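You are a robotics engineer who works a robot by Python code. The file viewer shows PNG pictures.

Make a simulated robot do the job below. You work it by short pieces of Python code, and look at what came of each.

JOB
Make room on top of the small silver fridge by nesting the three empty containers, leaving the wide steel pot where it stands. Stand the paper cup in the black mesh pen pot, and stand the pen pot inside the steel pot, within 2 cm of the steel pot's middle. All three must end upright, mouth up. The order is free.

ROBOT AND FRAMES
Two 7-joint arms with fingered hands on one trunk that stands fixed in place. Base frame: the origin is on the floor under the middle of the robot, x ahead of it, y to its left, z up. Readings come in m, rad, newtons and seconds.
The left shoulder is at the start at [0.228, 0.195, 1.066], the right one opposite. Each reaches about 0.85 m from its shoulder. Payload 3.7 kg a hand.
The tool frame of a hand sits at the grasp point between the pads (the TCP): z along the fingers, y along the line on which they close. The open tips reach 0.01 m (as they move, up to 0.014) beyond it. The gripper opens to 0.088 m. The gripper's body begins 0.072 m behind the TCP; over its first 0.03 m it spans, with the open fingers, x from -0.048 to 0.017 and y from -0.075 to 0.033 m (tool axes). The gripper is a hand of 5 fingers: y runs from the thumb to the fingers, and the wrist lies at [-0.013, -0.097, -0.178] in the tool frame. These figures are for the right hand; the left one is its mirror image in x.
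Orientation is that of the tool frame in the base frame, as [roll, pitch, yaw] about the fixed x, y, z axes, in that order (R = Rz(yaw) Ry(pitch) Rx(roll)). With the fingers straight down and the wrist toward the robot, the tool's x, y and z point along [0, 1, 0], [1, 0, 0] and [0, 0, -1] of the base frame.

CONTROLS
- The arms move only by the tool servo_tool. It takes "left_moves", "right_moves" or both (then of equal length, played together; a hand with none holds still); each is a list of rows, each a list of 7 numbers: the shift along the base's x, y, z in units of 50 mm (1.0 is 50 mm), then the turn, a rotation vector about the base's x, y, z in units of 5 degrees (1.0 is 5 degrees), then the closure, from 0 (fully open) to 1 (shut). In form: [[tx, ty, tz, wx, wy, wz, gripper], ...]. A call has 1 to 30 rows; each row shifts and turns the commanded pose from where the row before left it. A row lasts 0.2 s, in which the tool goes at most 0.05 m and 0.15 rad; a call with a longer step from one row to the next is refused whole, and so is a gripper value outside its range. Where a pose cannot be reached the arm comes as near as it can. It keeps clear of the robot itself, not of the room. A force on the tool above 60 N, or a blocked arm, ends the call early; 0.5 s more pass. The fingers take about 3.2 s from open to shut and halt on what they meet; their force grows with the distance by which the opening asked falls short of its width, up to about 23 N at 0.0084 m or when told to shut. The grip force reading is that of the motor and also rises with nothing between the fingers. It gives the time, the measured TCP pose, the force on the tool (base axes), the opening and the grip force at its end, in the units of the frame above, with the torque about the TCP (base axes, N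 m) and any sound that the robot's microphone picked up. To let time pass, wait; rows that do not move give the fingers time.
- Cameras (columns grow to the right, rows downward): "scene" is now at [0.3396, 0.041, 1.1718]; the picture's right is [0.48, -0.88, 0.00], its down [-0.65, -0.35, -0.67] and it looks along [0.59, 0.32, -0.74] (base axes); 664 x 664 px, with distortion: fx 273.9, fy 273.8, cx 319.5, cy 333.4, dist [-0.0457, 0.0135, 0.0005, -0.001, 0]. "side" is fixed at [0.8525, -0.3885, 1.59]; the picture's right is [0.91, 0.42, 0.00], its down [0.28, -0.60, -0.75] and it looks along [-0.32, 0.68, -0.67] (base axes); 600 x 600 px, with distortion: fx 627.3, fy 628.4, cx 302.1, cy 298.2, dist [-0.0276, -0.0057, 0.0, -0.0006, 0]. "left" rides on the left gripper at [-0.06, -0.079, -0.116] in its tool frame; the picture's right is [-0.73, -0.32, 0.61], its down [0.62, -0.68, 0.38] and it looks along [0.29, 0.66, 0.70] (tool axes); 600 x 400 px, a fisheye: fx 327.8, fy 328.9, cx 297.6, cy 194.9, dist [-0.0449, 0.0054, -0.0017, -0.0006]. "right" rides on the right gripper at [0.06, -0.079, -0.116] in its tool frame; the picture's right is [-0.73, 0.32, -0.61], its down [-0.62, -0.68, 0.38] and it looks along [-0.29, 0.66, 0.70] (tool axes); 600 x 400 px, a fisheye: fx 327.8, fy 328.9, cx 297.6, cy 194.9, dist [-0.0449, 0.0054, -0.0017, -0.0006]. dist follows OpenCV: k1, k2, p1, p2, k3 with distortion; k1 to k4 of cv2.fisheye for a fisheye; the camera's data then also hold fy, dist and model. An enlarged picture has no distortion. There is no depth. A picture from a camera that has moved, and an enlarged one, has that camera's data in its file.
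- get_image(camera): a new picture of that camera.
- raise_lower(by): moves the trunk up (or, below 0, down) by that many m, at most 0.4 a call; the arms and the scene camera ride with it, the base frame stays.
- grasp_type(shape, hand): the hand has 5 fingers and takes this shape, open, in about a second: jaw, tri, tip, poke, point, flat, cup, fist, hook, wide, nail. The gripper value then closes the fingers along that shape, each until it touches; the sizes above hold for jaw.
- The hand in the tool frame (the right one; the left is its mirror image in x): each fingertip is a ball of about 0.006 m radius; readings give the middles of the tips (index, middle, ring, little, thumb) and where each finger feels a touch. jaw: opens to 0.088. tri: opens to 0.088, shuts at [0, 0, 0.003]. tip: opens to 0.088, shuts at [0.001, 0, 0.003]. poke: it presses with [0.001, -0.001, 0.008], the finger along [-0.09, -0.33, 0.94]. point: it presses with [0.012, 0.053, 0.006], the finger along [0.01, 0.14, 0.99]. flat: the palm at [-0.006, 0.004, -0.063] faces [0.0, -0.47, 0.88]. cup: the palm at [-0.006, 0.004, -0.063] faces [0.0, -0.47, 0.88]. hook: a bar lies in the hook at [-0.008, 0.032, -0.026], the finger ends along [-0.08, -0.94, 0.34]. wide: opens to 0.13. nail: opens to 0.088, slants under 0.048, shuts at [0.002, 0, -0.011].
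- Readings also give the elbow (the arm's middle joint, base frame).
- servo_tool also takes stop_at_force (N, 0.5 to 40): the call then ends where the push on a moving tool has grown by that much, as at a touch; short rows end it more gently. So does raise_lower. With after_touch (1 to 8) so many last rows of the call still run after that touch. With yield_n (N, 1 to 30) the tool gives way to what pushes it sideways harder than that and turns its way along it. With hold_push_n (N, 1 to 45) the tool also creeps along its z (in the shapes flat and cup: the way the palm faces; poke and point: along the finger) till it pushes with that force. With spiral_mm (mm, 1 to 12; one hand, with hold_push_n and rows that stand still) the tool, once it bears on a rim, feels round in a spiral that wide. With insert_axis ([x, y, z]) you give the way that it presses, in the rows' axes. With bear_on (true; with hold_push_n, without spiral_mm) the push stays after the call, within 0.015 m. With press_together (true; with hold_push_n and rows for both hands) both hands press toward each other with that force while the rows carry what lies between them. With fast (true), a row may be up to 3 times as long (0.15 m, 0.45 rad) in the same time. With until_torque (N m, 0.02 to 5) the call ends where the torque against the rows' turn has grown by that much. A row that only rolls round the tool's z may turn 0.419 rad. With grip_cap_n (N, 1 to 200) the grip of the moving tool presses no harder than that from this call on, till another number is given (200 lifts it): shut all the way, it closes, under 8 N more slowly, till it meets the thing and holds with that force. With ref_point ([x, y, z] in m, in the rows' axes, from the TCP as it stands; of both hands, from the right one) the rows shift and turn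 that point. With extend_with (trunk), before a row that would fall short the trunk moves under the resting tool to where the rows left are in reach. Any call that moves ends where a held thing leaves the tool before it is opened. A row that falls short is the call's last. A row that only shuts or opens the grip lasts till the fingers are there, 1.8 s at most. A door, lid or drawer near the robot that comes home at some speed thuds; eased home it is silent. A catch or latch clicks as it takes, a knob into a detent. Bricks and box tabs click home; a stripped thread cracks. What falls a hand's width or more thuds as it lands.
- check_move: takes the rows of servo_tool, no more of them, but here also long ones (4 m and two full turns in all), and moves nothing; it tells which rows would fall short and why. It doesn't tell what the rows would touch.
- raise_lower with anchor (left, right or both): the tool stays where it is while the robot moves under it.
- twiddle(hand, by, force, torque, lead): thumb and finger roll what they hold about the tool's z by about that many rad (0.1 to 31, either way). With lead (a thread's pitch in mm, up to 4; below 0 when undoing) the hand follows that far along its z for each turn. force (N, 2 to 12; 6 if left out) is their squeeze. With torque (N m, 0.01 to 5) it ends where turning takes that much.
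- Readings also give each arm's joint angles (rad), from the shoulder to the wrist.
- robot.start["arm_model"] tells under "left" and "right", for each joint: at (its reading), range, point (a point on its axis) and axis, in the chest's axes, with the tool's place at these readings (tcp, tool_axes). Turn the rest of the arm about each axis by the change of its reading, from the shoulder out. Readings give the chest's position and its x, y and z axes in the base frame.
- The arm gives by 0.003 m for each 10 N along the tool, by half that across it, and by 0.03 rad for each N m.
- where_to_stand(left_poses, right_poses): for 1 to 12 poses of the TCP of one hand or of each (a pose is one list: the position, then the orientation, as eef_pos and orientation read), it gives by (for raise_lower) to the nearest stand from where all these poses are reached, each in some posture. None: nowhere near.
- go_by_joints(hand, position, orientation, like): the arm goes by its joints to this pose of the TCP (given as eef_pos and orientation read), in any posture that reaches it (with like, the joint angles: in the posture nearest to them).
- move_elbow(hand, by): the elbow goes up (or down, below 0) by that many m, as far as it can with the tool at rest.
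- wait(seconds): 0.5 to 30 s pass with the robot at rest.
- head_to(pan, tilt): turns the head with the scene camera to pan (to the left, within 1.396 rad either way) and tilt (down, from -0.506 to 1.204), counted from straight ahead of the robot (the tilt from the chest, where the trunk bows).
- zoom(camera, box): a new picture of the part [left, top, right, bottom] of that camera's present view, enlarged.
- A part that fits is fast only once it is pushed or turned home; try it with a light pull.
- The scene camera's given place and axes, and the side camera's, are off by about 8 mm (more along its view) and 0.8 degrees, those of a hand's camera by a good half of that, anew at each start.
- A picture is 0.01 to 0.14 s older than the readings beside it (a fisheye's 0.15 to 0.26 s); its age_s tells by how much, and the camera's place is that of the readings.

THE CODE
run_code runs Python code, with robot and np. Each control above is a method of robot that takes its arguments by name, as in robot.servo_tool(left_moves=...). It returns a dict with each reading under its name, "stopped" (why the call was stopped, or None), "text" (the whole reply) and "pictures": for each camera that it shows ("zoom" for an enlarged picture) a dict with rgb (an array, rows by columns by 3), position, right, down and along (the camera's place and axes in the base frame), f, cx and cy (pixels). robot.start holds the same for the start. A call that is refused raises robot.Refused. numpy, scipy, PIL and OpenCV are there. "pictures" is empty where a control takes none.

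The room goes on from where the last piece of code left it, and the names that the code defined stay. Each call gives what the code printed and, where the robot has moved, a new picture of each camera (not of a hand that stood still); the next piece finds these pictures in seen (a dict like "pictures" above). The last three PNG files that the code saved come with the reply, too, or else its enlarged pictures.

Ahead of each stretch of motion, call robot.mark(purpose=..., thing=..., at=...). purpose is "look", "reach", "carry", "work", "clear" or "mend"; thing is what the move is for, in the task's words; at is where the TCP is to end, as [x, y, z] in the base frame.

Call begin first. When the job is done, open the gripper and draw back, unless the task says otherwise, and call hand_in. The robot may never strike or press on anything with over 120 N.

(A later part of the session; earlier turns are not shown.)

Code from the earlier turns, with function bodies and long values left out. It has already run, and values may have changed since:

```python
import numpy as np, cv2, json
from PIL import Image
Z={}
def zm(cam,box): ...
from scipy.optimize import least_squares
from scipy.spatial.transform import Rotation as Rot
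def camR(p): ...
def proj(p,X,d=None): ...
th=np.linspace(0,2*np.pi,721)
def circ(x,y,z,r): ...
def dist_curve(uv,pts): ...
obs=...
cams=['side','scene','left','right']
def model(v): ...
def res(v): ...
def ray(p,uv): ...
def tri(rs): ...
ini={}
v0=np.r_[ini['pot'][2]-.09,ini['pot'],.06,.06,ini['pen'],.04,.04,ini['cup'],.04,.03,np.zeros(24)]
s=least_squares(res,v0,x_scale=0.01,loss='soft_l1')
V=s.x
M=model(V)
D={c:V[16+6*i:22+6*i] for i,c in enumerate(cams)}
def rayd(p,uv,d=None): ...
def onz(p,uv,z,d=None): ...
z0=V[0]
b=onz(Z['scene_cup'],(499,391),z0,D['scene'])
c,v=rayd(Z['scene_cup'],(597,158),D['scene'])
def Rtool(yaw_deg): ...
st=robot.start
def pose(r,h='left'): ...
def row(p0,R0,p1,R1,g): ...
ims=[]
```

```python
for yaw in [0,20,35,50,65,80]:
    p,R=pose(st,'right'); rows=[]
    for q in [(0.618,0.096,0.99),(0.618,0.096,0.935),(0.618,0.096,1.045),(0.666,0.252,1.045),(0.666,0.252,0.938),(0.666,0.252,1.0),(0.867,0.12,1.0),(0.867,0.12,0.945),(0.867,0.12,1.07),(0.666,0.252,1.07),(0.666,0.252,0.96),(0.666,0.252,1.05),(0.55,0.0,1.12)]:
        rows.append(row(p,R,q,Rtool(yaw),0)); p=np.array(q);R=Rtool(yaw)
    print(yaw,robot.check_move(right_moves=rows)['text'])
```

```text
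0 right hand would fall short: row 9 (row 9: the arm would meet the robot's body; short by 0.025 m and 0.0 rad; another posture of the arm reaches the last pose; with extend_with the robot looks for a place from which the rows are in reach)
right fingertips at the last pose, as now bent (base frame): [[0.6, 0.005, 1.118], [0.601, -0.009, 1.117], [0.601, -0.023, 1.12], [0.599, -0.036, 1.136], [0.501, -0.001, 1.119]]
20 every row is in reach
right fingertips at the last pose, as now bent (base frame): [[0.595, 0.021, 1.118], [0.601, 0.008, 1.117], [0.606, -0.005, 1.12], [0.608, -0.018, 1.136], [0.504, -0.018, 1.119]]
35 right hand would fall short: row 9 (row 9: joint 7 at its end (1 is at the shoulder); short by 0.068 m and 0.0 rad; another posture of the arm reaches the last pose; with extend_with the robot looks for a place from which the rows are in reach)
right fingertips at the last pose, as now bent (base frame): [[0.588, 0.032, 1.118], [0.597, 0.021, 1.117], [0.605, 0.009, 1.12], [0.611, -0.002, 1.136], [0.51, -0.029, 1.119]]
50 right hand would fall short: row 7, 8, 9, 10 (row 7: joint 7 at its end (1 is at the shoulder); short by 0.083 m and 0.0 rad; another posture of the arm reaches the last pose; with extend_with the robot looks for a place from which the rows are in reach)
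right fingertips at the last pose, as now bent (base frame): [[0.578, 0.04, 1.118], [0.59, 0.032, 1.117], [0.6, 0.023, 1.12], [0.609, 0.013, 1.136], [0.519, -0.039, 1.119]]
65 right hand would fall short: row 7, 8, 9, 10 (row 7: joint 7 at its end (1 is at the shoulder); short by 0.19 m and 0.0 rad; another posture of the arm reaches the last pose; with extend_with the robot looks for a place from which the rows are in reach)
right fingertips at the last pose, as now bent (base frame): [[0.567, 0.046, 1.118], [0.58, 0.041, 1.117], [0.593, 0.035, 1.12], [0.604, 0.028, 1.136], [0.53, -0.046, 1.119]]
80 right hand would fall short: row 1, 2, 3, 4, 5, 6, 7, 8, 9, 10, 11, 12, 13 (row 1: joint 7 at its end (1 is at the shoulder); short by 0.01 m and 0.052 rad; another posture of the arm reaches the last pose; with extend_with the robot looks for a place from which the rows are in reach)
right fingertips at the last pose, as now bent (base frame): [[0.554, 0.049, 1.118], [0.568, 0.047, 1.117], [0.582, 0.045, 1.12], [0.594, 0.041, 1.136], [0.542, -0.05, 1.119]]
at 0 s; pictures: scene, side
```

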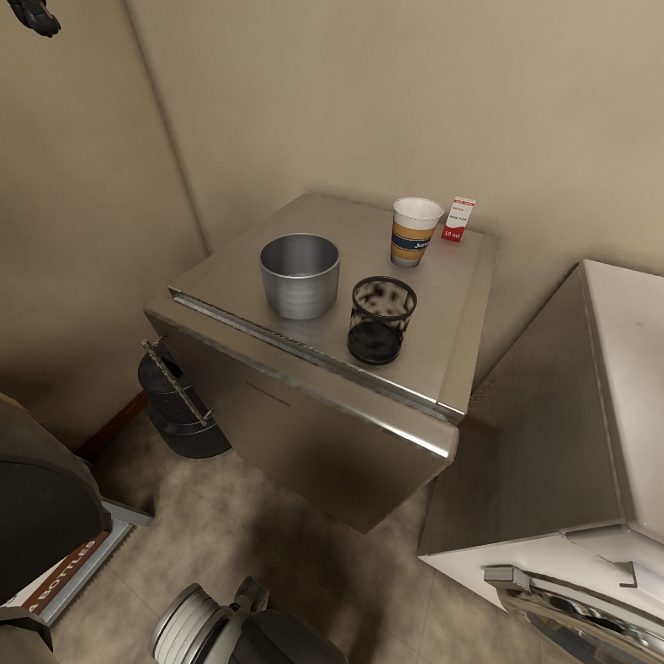

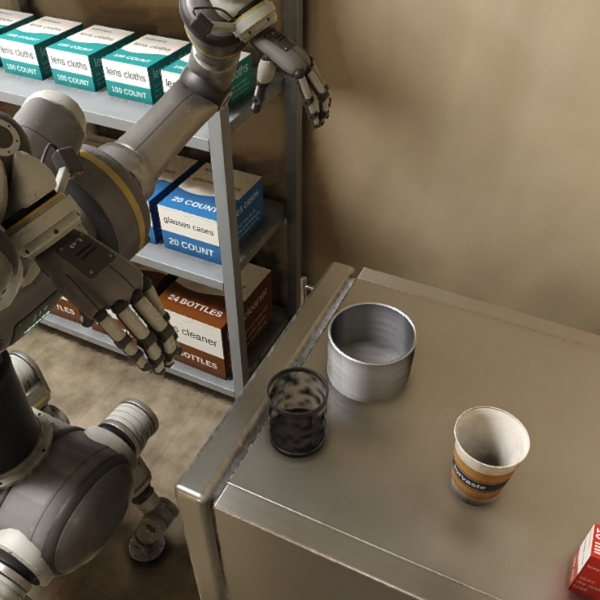

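```python
for yaw in [20,0,-20,-40]:
    p,R=pose(st,'left'); rows=[]
    for q in [(0.867,0.12,1.0),(0.867,0.12,0.945),(0.86,0.125,1.0),(0.78,0.18,1.06),(0.666,0.252,1.065),(0.666,0.252,0.96),(0.666,0.252,1.05)]:
        rows.append(row(p,R,q,Rtool(yaw),0)); p=np.array(q);R=Rtool(yaw)
    print('L',yaw,robot.check_move(left_moves=rows)['text'].split('\n')[0])
for yaw in [10,20,30]:
    p,R=pose(st,'right'); rows=[]
    for q in [(0.618,0.096,0.99),(0.618,0.096,0.935),(0.618,0.096,1.045),(0.666,0.252,1.045),(0.666,0.252,0.938),(0.666,0.252,0.99),(0.869,0.122,0.99),(0.869,0.122,0.945),(0.865,0.125,0.99),(0.78,0.18,1.06),(0.666,0.252,1.07),(0.666,0.252,0.96),(0.666,0.252,1.05),(0.55,0.0,1.12)]:
        rows.append(row(p,R,q,Rtool(yaw),0)); p=np.array(q);R=Rtool(yaw)
    print('R',yaw,robot.check_move(right_moves=rows)['text'].split('\n')[0])
# fingertip overlay on the standing hands
def tips(r,h):
    p,R=pose(r,h); return p+R.apply(np.array(r[h+'_fingertips']))
ims=[]
for k,h in [('side_lh','left'),('side_rh','right')]:
    im=Z[k]['rgb'].copy()
    for X in tips(st,h):
        uv=proj(Z[k],X,D['side'])[0]; rad=Z[k]['f']*0.006/((X-Z[k]['position'])@Z[k]['along'])
        cv2.circle(im,tuple(np.round(uv).astype(int)),int(round(rad)),(0,255,0),1)
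    ims.append(im)
Image.fromarray(np.hstack(ims)).save('ov.png')
```

```text
L 20 left hand would fall short: row 1, 2, 3, 4 (row 1: joint 2 at its end (1 is at the shoulder); short by 0.061 m and 0.035 rad; another posture of the arm reaches the last pose; with extend_with the robot looks for a place from which the rows are in reach)
L 0 left hand would fall short: row 1, 2, 3 (row 1: joint 2 at its end (1 is at the shoulder); short by 0.035 m and 0.0 rad; another posture of the arm reaches the last pose; with extend_with the robot looks for a place from which the rows are in reach)
L -20 left hand would fall short: row 1, 2, 3 (row 1: joint 2 at its end (1 is at the shoulder); short by 0.021 m and 0.017 rad; another posture of the arm reaches the last pose; with extend_with the robot looks for a place from which the rows are in reach)
L -40 left hand would fall short: row 1, 2, 3 (row 1: joint 2 at its end (1 is at the shoulder); short by 0.023 m and 0.035 rad; another posture of the arm reaches the last pose; with extend_with the robot looks for a place from which the rows are in reach)
R 10 every row is in reach
R 20 every row is in reach
R 30 every row is in reach
at 0 s; pictures: scene, side, ov.png
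```

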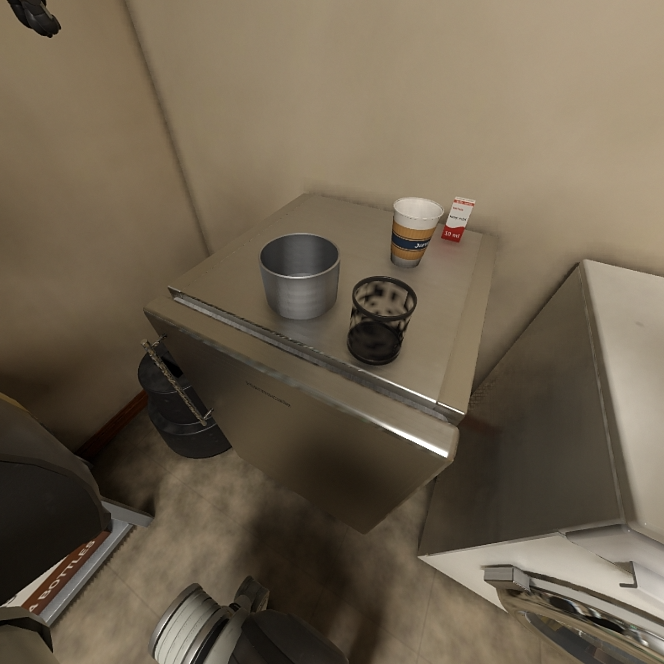

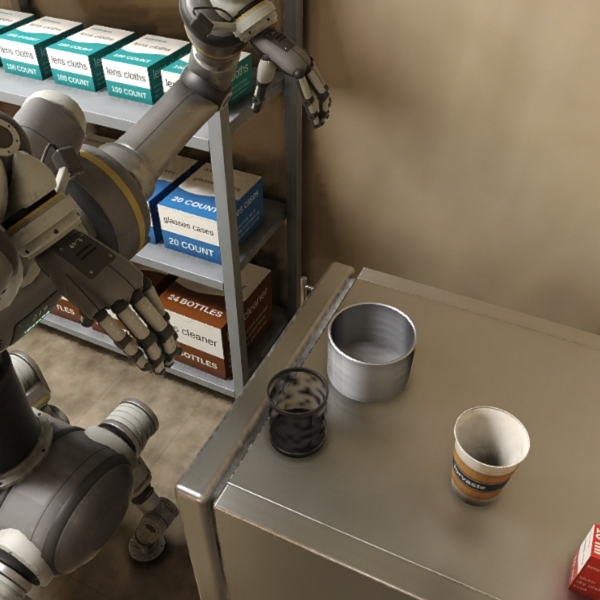

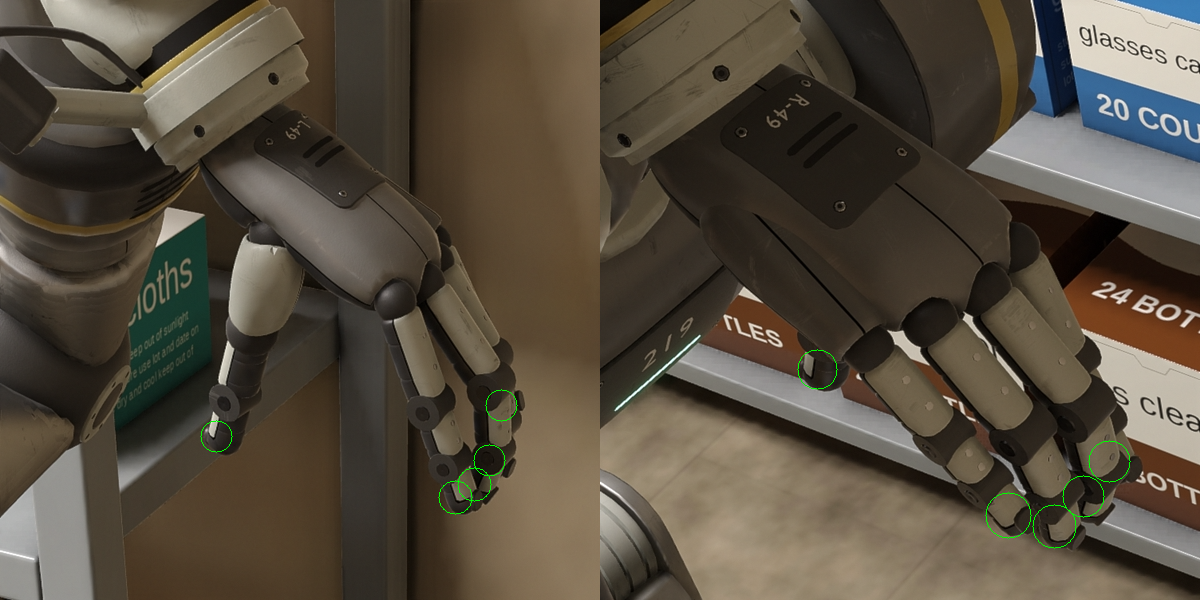

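```python
from scipy.interpolate import CubicSpline
from scipy.spatial.transform import Slerp
def show(r):
    for k,v in r.items():
        if k.startswith('right_') or k in('stopped','time_s') or ('left' not in k and k not in('text','pictures','chest axes','head pan, tilt')): print(k,v)
def bez(P,n=200):
    P=np.array(P,float); t=np.linspace(0,1,n)[:,None,None]; Q=np.repeat(P[None],n,0)
    while Q.shape[1]>1: Q=Q[:,:-1]*(1-t)+Q[:,1:]*t
    return Q[:,0]
def path_rows(C,R0,R1,n,g0,g1=None):
    s=np.r_[0,np.cumsum(np.linalg.norm(np.diff(C,axis=0),axis=1))]
    t=np.linspace(0,1,n+1); u=0.75*(3*t**2-2*t**3)+0.25*t
    P=np.c_[[np.interp(u*s[-1],s,C[:,i]) for i in range(3)]].T
    Rs=Slerp([0,1],Rot.concatenate([R0,R1]))(np.clip(u,0,1))
    g=np.linspace(g0,g0 if g1 is None else g1,n+1)
    return [[float(a) for a in row(P[i],Rs[i],P[i+1],Rs[i+1],g[i+1])] for i in range(n)]
RG=Rtool(20)
pen=np.array([0.617,0.0955]); 
tgt=np.r_[pen,0.975]+RG.apply([0.003,0,0])
robot.mark(purpose='reach',thing='black mesh pen pot',at=[float(tgt[0]),float(tgt[1]),0.932])
r=robot.grasp_type(shape='wide',hand='right'); show(r)
p,R=pose(r,'right')
rows=path_rows(bez([p,tgt+[-0.01,-0.02,0.11],tgt]),R,RG,11,0)
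r=robot.servo_tool(right_moves=rows); show(r); print(tgt)
```

```text
stopped None
time_s 0.9
right_eef_pos [0.5188, -0.0769, 1.1617]
right_orientation [-3.141, 0.0, 1.571]
right_contact_force [0.5, 0.2, -0.5]
right_moment [-0.01, 0.02, 0.05]
right_opening 0.1252
right_grasp_force 0.1
right_shape wide
right_fingertips [[0.0048, 0.0695, -0.0111], [-0.0087, 0.0702, -0.0093], [-0.0236, 0.0699, -0.0131], [-0.0367, 0.0609, -0.0272], [-0.0003, -0.0699, -0.0126]]
right_joint angles [2.7, 0.614, -1.033, 2.176, -1.431, 2.011, -1.587]
right_elbow [0.4788, -0.3658, 1.2098]
chest position [0.2118, -0.0003, 1.0781]
stopped None
time_s 3.6
right_eef_pos [0.6147, 0.1002, 0.9748]
right_orientation [3.14, -0.001, 1.922]
right_contact_force [-0.6, 0.5, -0.9]
right_moment [0.02, 0.01, -0.06]
right_opening 0.1301
right_grasp_force 0.0
right_shape wide
right_fingertips [[0.0043, 0.0698, -0.0133], [-0.0096, 0.0708, -0.0106], [-0.0228, 0.0718, -0.0139], [-0.0379, 0.0652, -0.0308], [0.0, -0.0712, -0.0131]]
right_joint angles [2.388, 0.258, -1.463, 1.986, -1.998, 1.522, -1.758]
right_elbow [0.5526, -0.2532, 1.1241]
right joints allow a turn about the tool's z of [1.571, -0.873]
chest position [0.2114, -0.0004, 1.0786]
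[0.61597394 0.09831908 0.975     ]
at 4 s; pictures: scene, right, side
```

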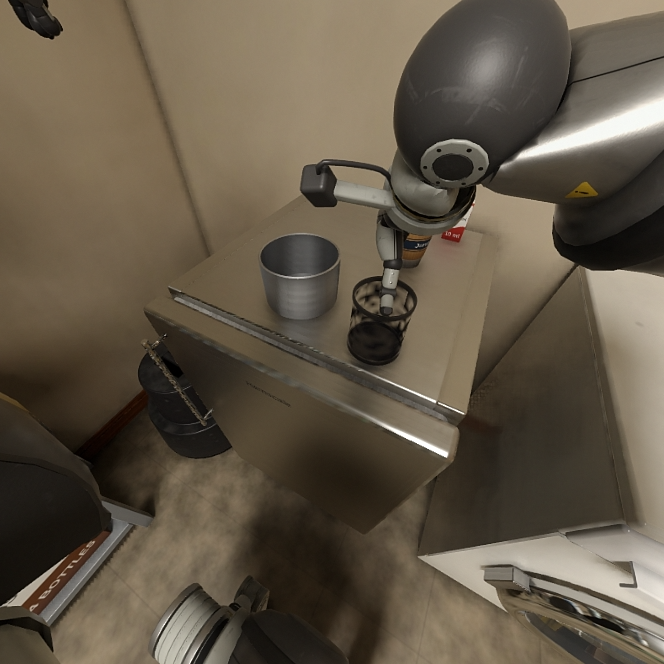

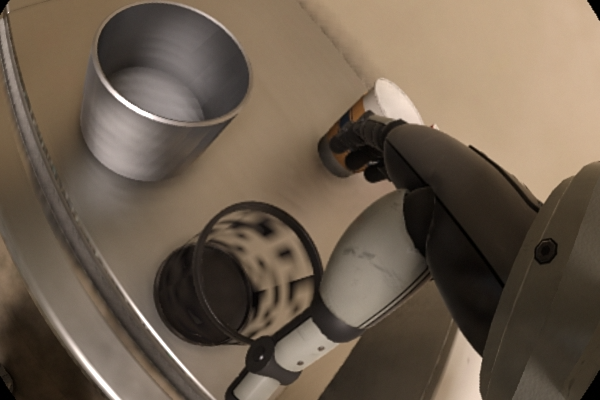

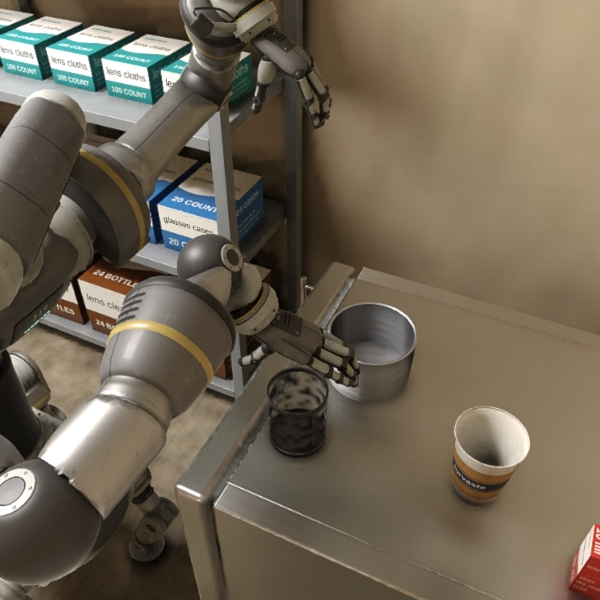

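```python
r1=r
Z['right1_pen']=zm('right',[145,180,335,370])
Z['right1_pot']=zm('right',[75,0,260,185])
Z['side1']=zm('side',[230,320,380,470])
Z['scene1']=zm('scene',[328,255,438,365])
Z['right1_tips']=zm('right',[320,95,420,195])
R0r=pose(st,'right')[1]
def dhand(d,r):
    Q=pose(r,'right')[1]*R0r.inv(); return np.r_[Q.apply(d[:3]),Q.apply(d[3:])]
def overlay(p,d,circs=(),r=None):
    im=p['rgb'].copy()
    for cc in circs:
        C=circ(*cc) if len(cc)==4 else cc
        cv2.polylines(im,[np.round(proj(p,C,d)).astype(np.int32)],True,(255,0,0),1)
    if r is not None:
        for X in tips(r,'right'):
            uv=proj(p,X,d)[0]; rad=p['f']*0.006/((X-p['position'])@p['along'])
            cv2.circle(im,tuple(np.round(uv).astype(int)),int(round(rad)),(0,255,0),1)
    return im
dr=dhand(D['right'],r1)
Image.fromarray(np.hstack([overlay(Z['right1_pen'],dr,M.values()),overlay(Z['right1_pot'],dr,M.values())])).save('a.png')
Image.fromarray(np.hstack([overlay(Z['side1'],D['side'],M.values(),r1),overlay(Z['right1_tips'],dr,M.values(),r1)])).save('b.png')
Image.fromarray(overlay(Z['scene1'],D['scene'],M.values(),r1)).save('c.png')
```

```text
at 4 s; pictures: a.png, b.png, c.png
```

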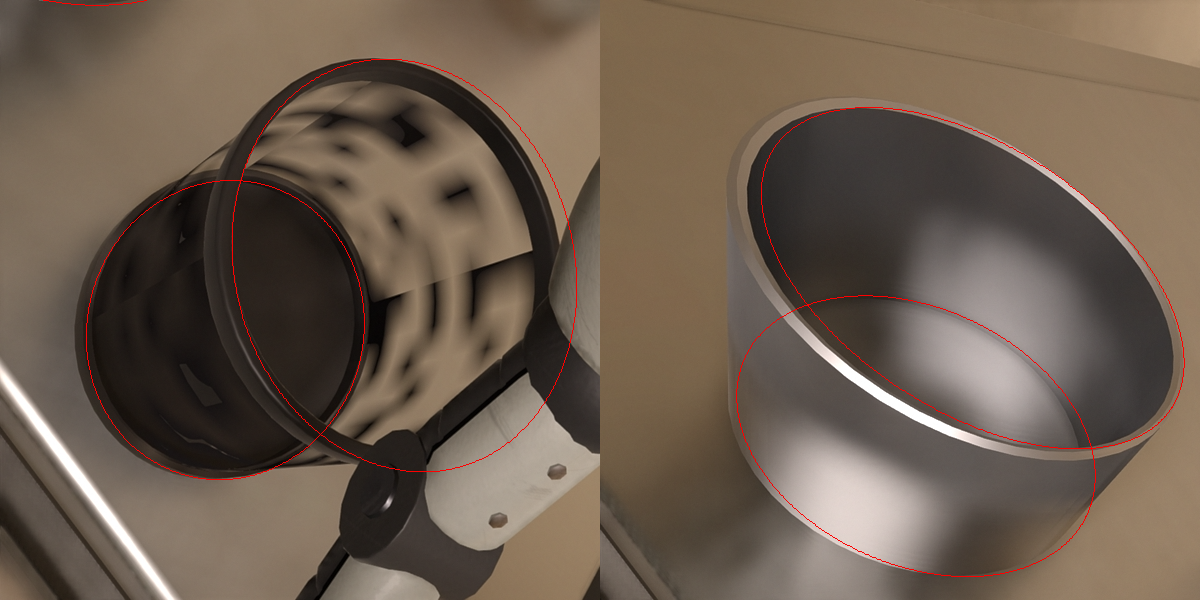

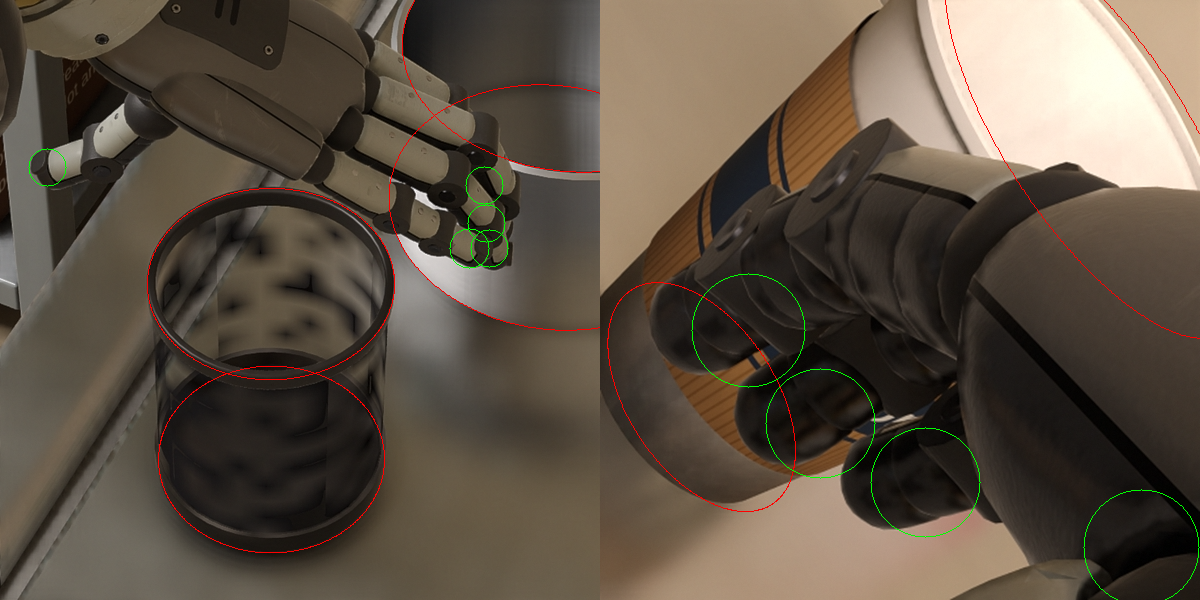

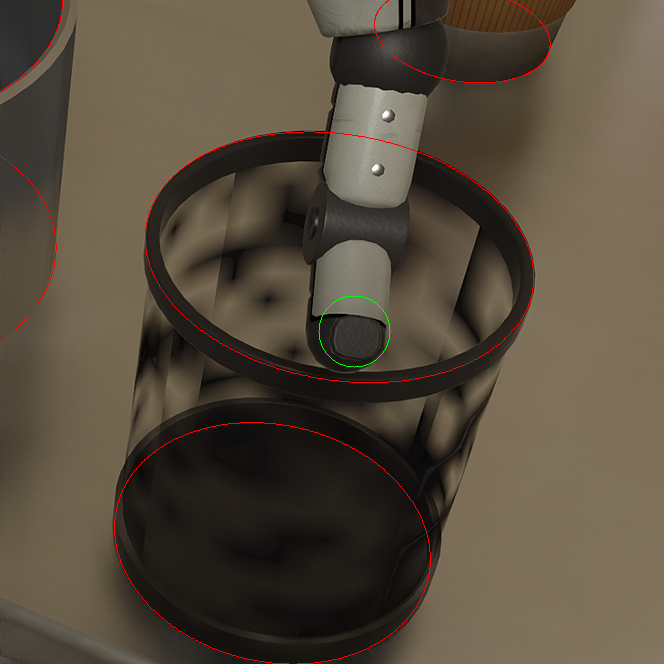

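```python
obs2={('right1_pen','pen_top'):[(208,240),(370,58),(520,150),(250,385)],
('right1_pen','pen_bot'):[(75,335),(215,479),(110,435)],
('right1_pot','pot_in'):[(147,190),(255,107),(573,355),(465,448)],
('right1_pot','pot_bot'):[(130,420),(355,577),(220,530)]}
T1=tips(r1,'right')
pobs=[('right1_tips',T1[0],(103,320),5),('right1_tips',T1[1],(188,410),5),('right1_tips',T1[2],(293,477),5),
('scene1',T1[4],(346,334),5),('side1',T1[4],(50,170),3),('side_lh',tips(st,'left')[4],(224,437),3),('side_lh',tips(st,'left')[0],(462,497),3),('side_rh',tips(st,'right')[4],(226,369),3)]
def getd(v,k):
    c=k.split('_')[0].rstrip('0123456789'); i=cams.index(c); d=v[16+6*i:22+6*i]
    return dhand(d,r1) if k.startswith('right1') else d
def res2(v):
    m=model(v); r=list(res(v))
    for (k,n),pts in obs2.items(): r+=list(dist_curve(proj(Z[k],circ(*m[n]),getd(v,k)),pts)/3.0)
    for k,X,uv,sg in pobs: r+=list((proj(Z[k],X,getd(v,k))[0]-uv)/sg)
    return np.array(r)
s=least_squares(res2,V,x_scale=0.01,loss='soft_l1'); V=s.x; M=model(V)
for k in M: print(k,np.round(M[k],4))
print(np.round(V[16:].reshape(4,6),4)); print(np.round(s.fun[-30:],1))
D={c:V[16+6*i:22+6*i] for i,c in enumerate(cams)}
```

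```text
pot_in [0.665  0.2515 0.934  0.062 ]
pot_bot [0.665  0.2515 0.8494 0.0644]
pen_top [0.6171 0.0943 0.9461 0.0411]
pen_bot [0.6171 0.0943 0.8494 0.0404]
cup_top [0.8663 0.1191 0.9602 0.0454]
cup_bot [0.8663 0.1191 0.8494 0.0303]
[[-0.003  -0.0043 -0.0013  0.0032 -0.0021  0.    ]
 [ 0.0018 -0.0027  0.0019 -0.0012  0.0025  0.0015]
 [-0.0012  0.0005  0.0078  0.0011 -0.0005  0.003 ]
 [-0.0007 -0.0042  0.001   0.0049  0.0053  0.008 ]]
[ 1.   0.3 -0.7  0.6 -0.6 -0.1 -0.3  0.2 -0.3 -0.7  0.1  0.1  0.4 -1.1
  1.9  0.3 -0.5  0.8 -0.4 -0.6  0.  -1.3  1.  -1.3 -0.2  0.2 -0.3  0.7
 -0.2 -0.2]
at 4 s; pictures: none, as the robot has not moved
```

```python
q=robot.get_image(camera='right'); print(q['text']); print(q['pictures']['right']['position'],Z['right1_pen']['position'])
cmd=tgt.copy()
g1=np.r_[M['pen_top'][:2],0.933]+RG.apply([0.003,0,0])
robot.mark(purpose='reach',thing='black mesh pen pot',at=[float(a) for a in g1])
rows=path_rows(bez([cmd,g1]),RG,RG,5,0,0.17)
r=robot.servo_tool(right_moves=rows); show(r); cmd=g1.copy(); print(cmd)
Z['s']=zm('side',[230,330,380,480]); Z['h']=zm('right',[150,130,420,400])
```

```text
taken
[0.5213 0.1302 1.0904] [0.5213 0.1302 1.0904]
stopped None
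time_s 5.1
right_eef_pos [0.6162, 0.0952, 0.9309]
right_orientation [-3.141, -0.001, 1.92]
right_contact_force [0.6, 0.8, 0.4]
right_moment [-0.02, 0.01, 0.0]
right_opening 0.1103
right_grasp_force 0.0
right_shape wide
right_fingertips [[0.0043, 0.0599, -0.0036], [-0.0093, 0.0599, -0.0017], [-0.0231, 0.0609, -0.0065], [-0.037, 0.0569, -0.023], [-0.0005, -0.0611, -0.0038]]
right_joint angles [2.32, 0.274, -1.529, 2.021, -2.096, 1.485, -1.719]
right_elbow [0.5541, -0.2565, 1.1012]
right joints allow a turn about the tool's z of [5.236, -0.873]
chest position [0.2114, -0.0003, 1.0785]
[0.61608389 0.09707384 0.933     ]
at 5 s; pictures: scene, right, side, 051_zoom.png, 052_zoom.png
```

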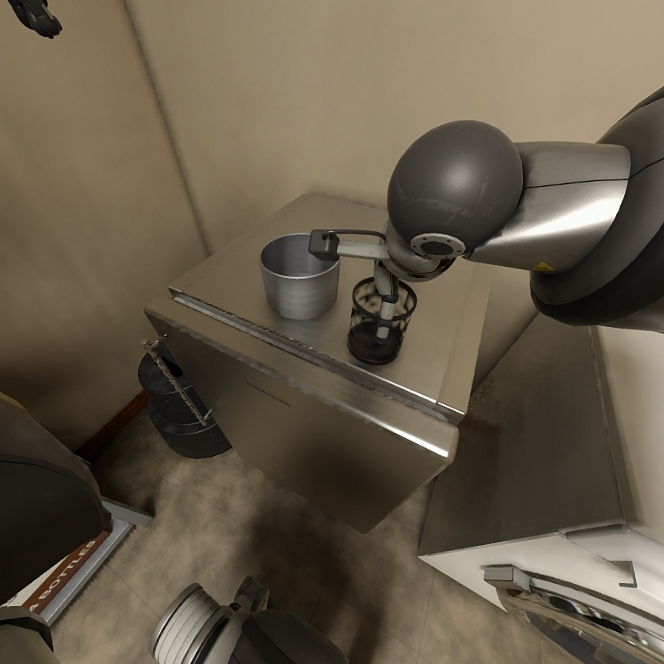

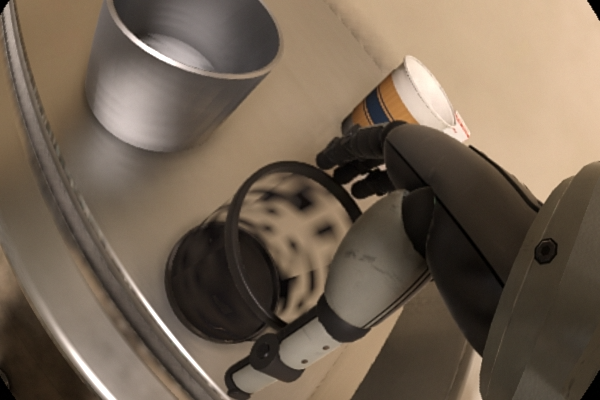

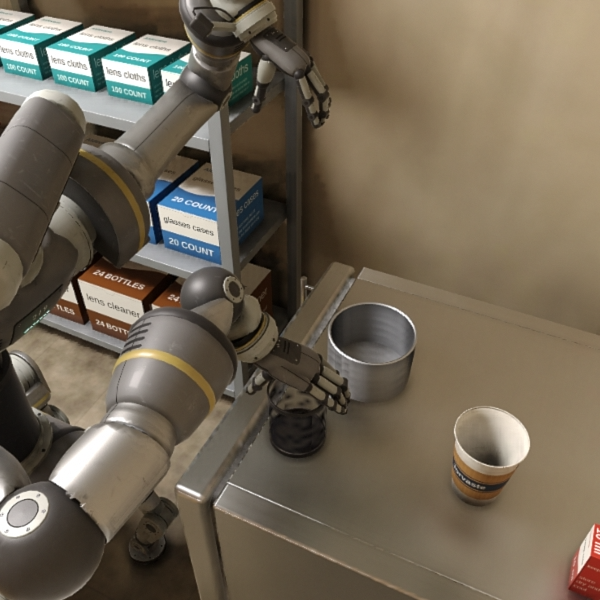

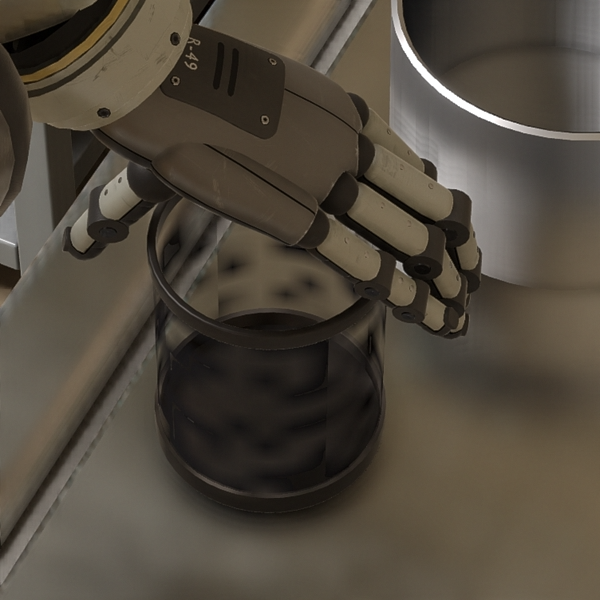

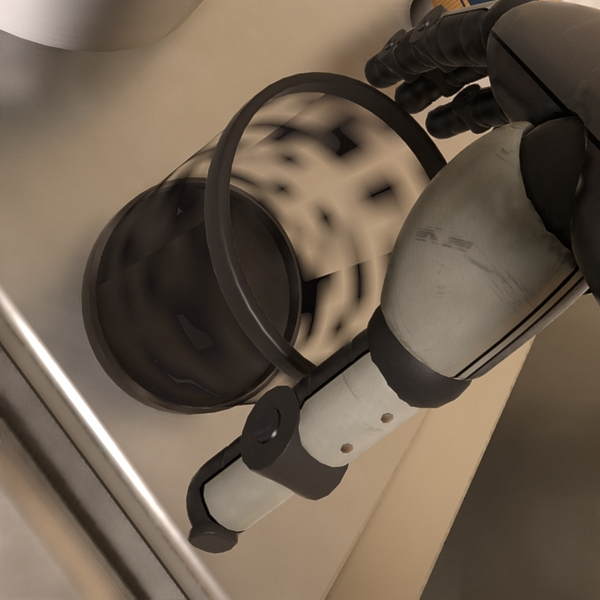

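```python
r=robot.servo_tool(right_moves=[[0,0,0,0,0,0,1.0]],grip_cap_n=8); show(r)
Z['s']=zm('side',[230,330,380,480]); Z['h']=zm('right',[150,130,420,400]); Z['l']=zm('left',[470,40,580,150])
```

```text
stopped None
time_s 7.2
right_eef_pos [0.6164, 0.0963, 0.9327]
right_orientation [-3.141, -0.001, 1.92]
right_contact_force [-0.2, 1.2, 1.6]
right_mean force [-0.22, -0.25, 0.63]
right_moment [0.03, -0.05, 0.02]
right_opening 0.0832
right_grasp_force 8.2
right_shape wide
right_fingertips [[0.0044, 0.0498, 0.0019], [-0.0098, 0.0464, 0.003], [-0.0236, 0.0419, -0.0007], [-0.036, 0.0421, -0.0124], [0.0003, -0.0457, 0.0015]]
right_touch [[0.0058, 0.0415, -0.0158], [-0.0101, 0.042, 0.0025], [-0.0213, 0.0376, 0.0003], None, [0.0015, -0.0358, -0.0162]]
right_joint angles [2.32, 0.274, -1.527, 2.019, -2.094, 1.485, -1.721]
right_elbow [0.5541, -0.2565, 1.1012]
right joints allow a turn about the tool's z of [5.236, -0.873]
chest position [0.2114, -0.0002, 1.0785]
at 7 s; pictures: scene, right, side, 055_zoom.png, 056_zoom.png, 057_zoom.png
```

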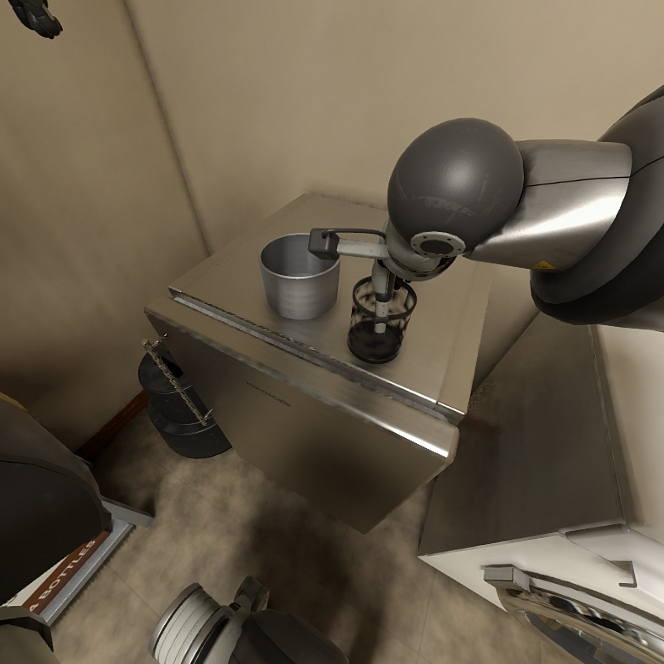

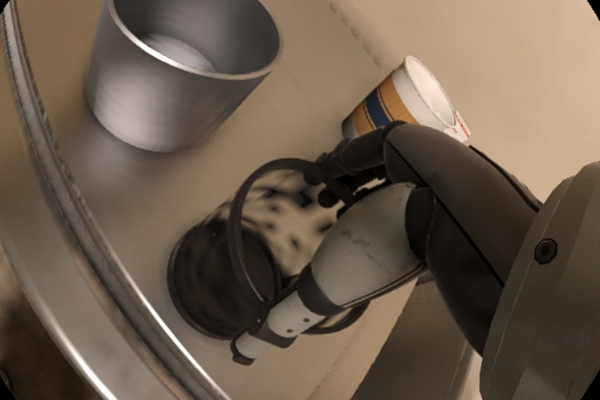

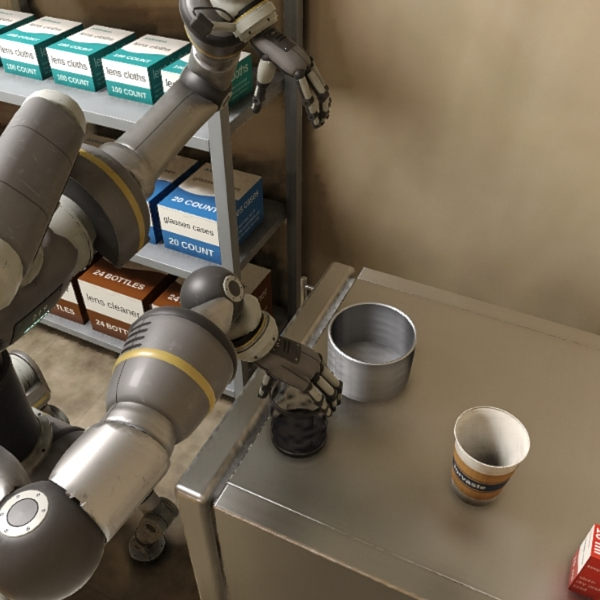

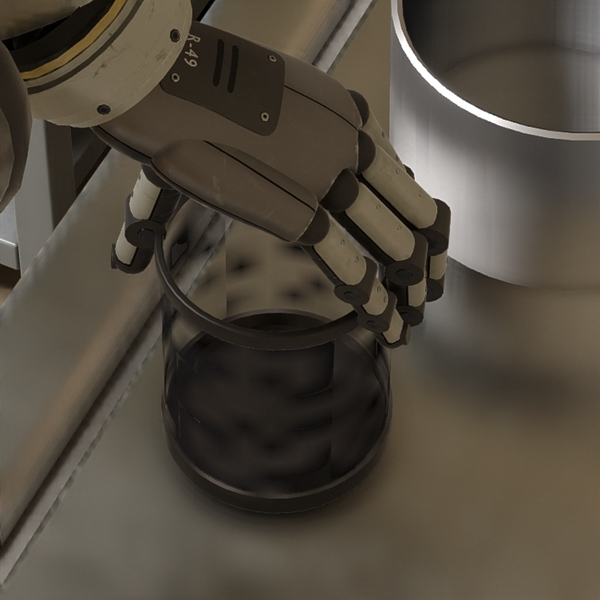

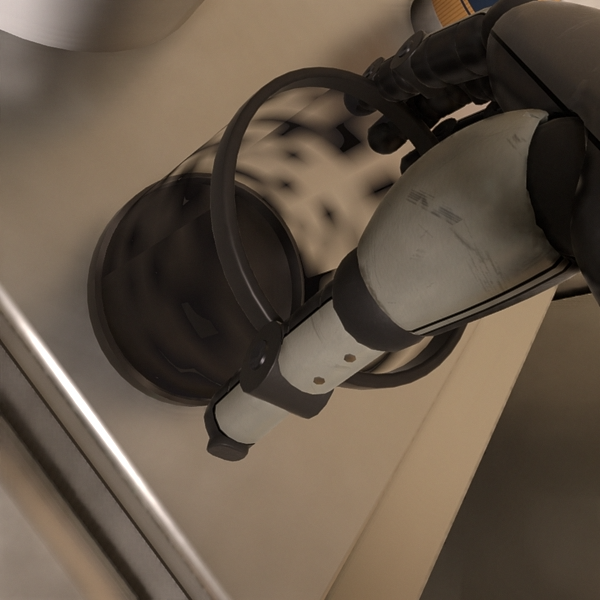

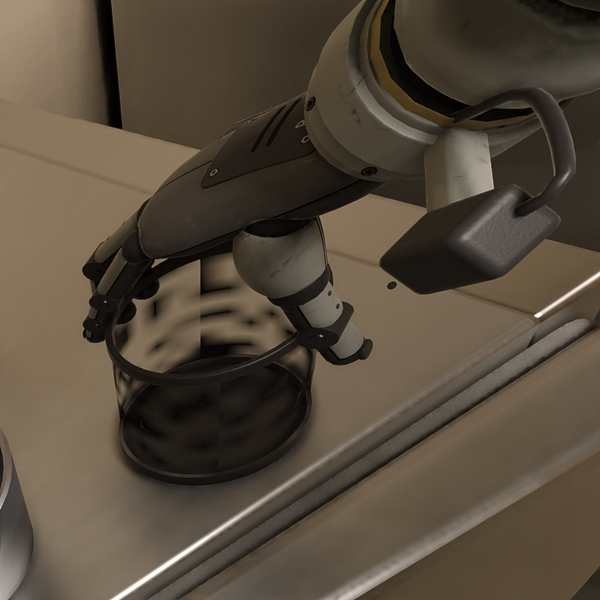

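```python
potc=np.array(M['pot_in'][:2])
place=np.r_[potc,0.936]+RG.apply([0.003,-0.003,0])
robot.mark(purpose='carry',thing='black mesh pen pot',at=[float(a) for a in place])
n=cmd+[0,0,0.03]
r=robot.servo_tool(right_moves=path_rows(bez([cmd,n]),RG,RG,4,1.0)); show(r); cmd=n
Z['s']=zm('side',[230,320,380,470]); Z['h']=zm('right',[150,130,420,400]); Z['l']=zm('left',[470,30,580,140])
```

```text
stopped None
time_s 8.5
right_eef_pos [0.6162, 0.0973, 0.9638]
right_orientation [-3.141, -0.001, 1.92]
right_contact_force [0.2, -0.3, -1.9]
right_moment [-0.01, 0.01, 0.04]
right_opening 0.0835
right_grasp_force 8.1
right_shape wide
right_fingertips [[0.0046, 0.0494, 0.0019], [-0.0084, 0.045, 0.0038], [-0.0224, 0.0422, 0.0006], [-0.036, 0.0421, -0.0124], [-0.0002, -0.0474, 0.0022]]
right_touch [[0.0063, 0.0418, -0.0147], [-0.0099, 0.0408, 0.004], None, None, [0.0008, -0.0357, -0.0148]]
right_joint angles [2.368, 0.267, -1.477, 1.998, -2.023, 1.513, -1.751]
right_elbow [0.5515, -0.2553, 1.1189]
right joints allow a turn about the tool's z of [1.745, -0.873]
chest position [0.2115, -0.0002, 1.0785]
at 8 s; pictures: scene, right, side, 060_zoom.png, 061_zoom.png, 062_zoom.png
```

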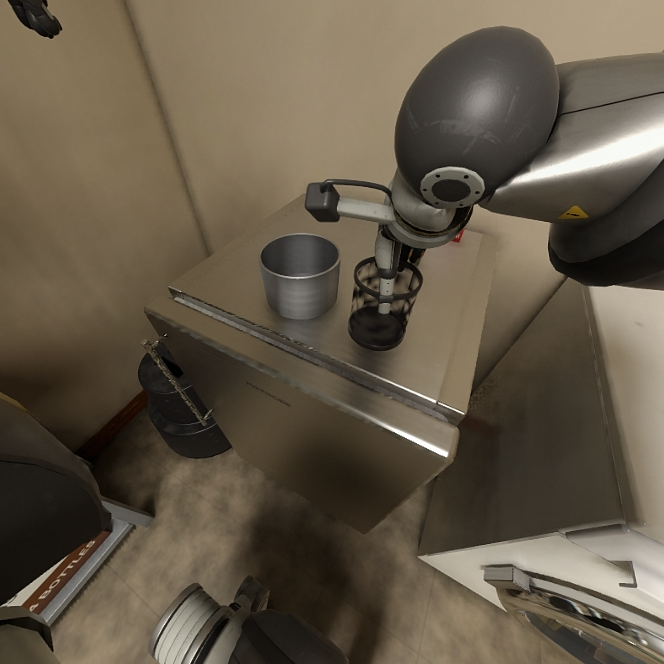

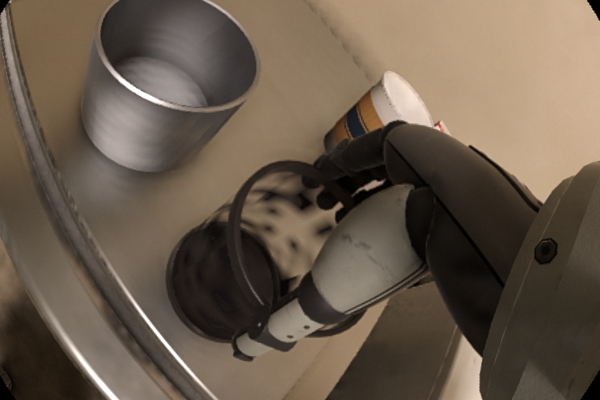

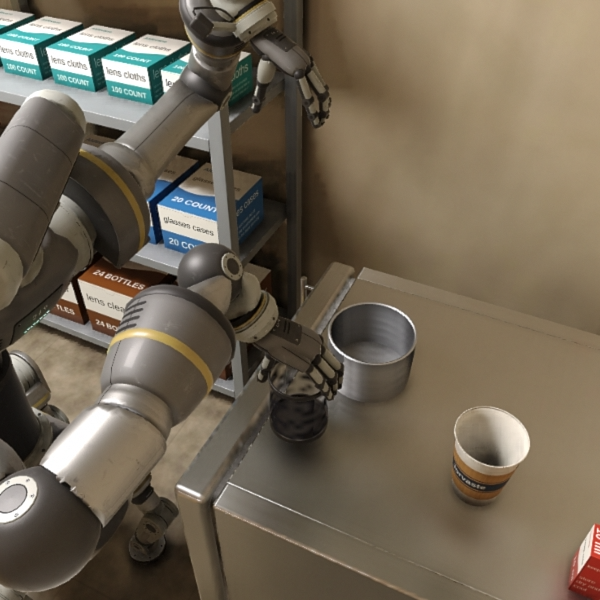

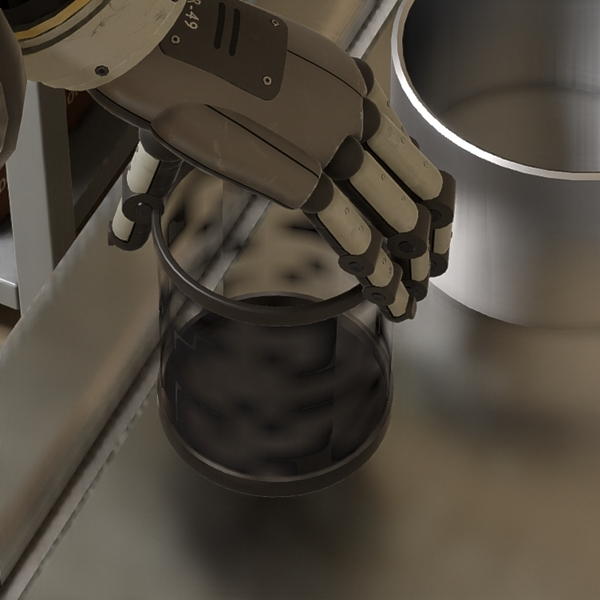

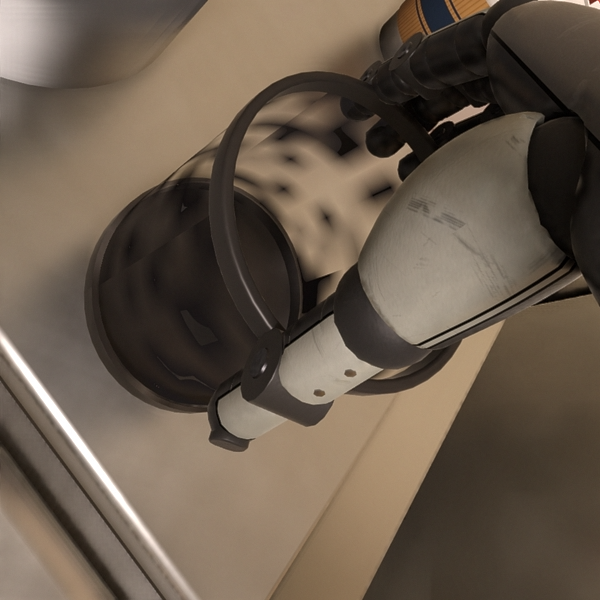

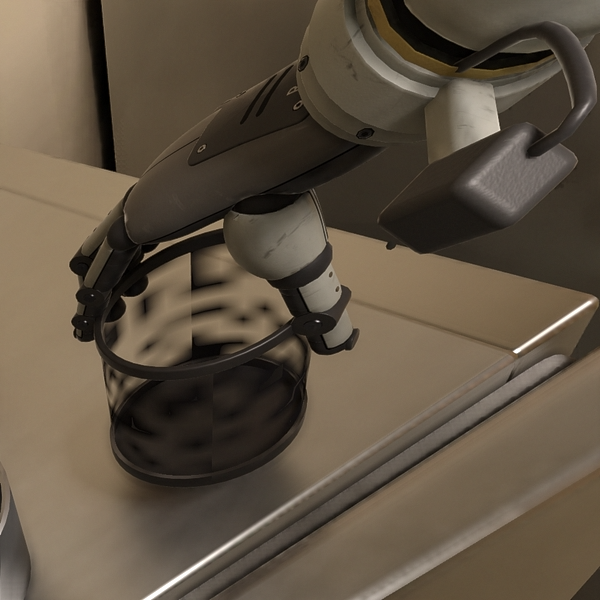

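```python
n=np.r_[place[:2],1.035]
C=bez([cmd,cmd+[0,0,0.09],cmd+[0.005,0.02,0.11],n+[0,0,0.04],n])
dd=np.linalg.norm(C[:,:2]-potc,axis=1); print('min clearance',(C[(dd<0.118)&(dd>0.012),2]-0.0845-0.934).min())
rows=path_rows(C,RG,RG,14,1.0)
r=robot.servo_tool(right_moves=rows); show(r); cmd=n; print(cmd)
Z['s']=zm('side',[295,250,455,410]); Z['h']=zm('right',[90,110,380,400]); Z['l']=zm('left',[350,30,520,200])
```

```text
min clearance 0.033294774674172856
stopped None
time_s 11.7
right_eef_pos [0.662, 0.2539, 1.034]
right_orientation [-3.141, -0.001, 1.92]
right_contact_force [0.4, 0.4, -1.6]
right_moment [0.02, 0.0, 0.0]
right_opening 0.0754
right_grasp_force 8.3
right_shape wide
right_fingertips [[0.0052, 0.0452, 0.003], [-0.0096, 0.0414, 0.004], [-0.0224, 0.0422, 0.0006], [-0.0345, 0.0394, -0.011], [-0.0008, -0.0464, 0.0011]]
right_touch [[0.006, 0.0381, -0.0143], [-0.0094, 0.0387, 0.0032], None, None, [0.0012, -0.0391, -0.017]]
right_joint angles [2.567, -0.218, -1.503, 1.265, -1.843, 1.403, -1.96]
right_elbow [0.5294, -0.0959, 1.1701]
right joints allow a turn about the tool's z of [0.0, -0.873]
chest position [0.212, -0.0008, 1.0777]
[0.66111854 0.25330089 1.035     ]
at 12 s; pictures: scene, right, side, 065_zoom.png, 066_zoom.png, 067_zoom.png
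```

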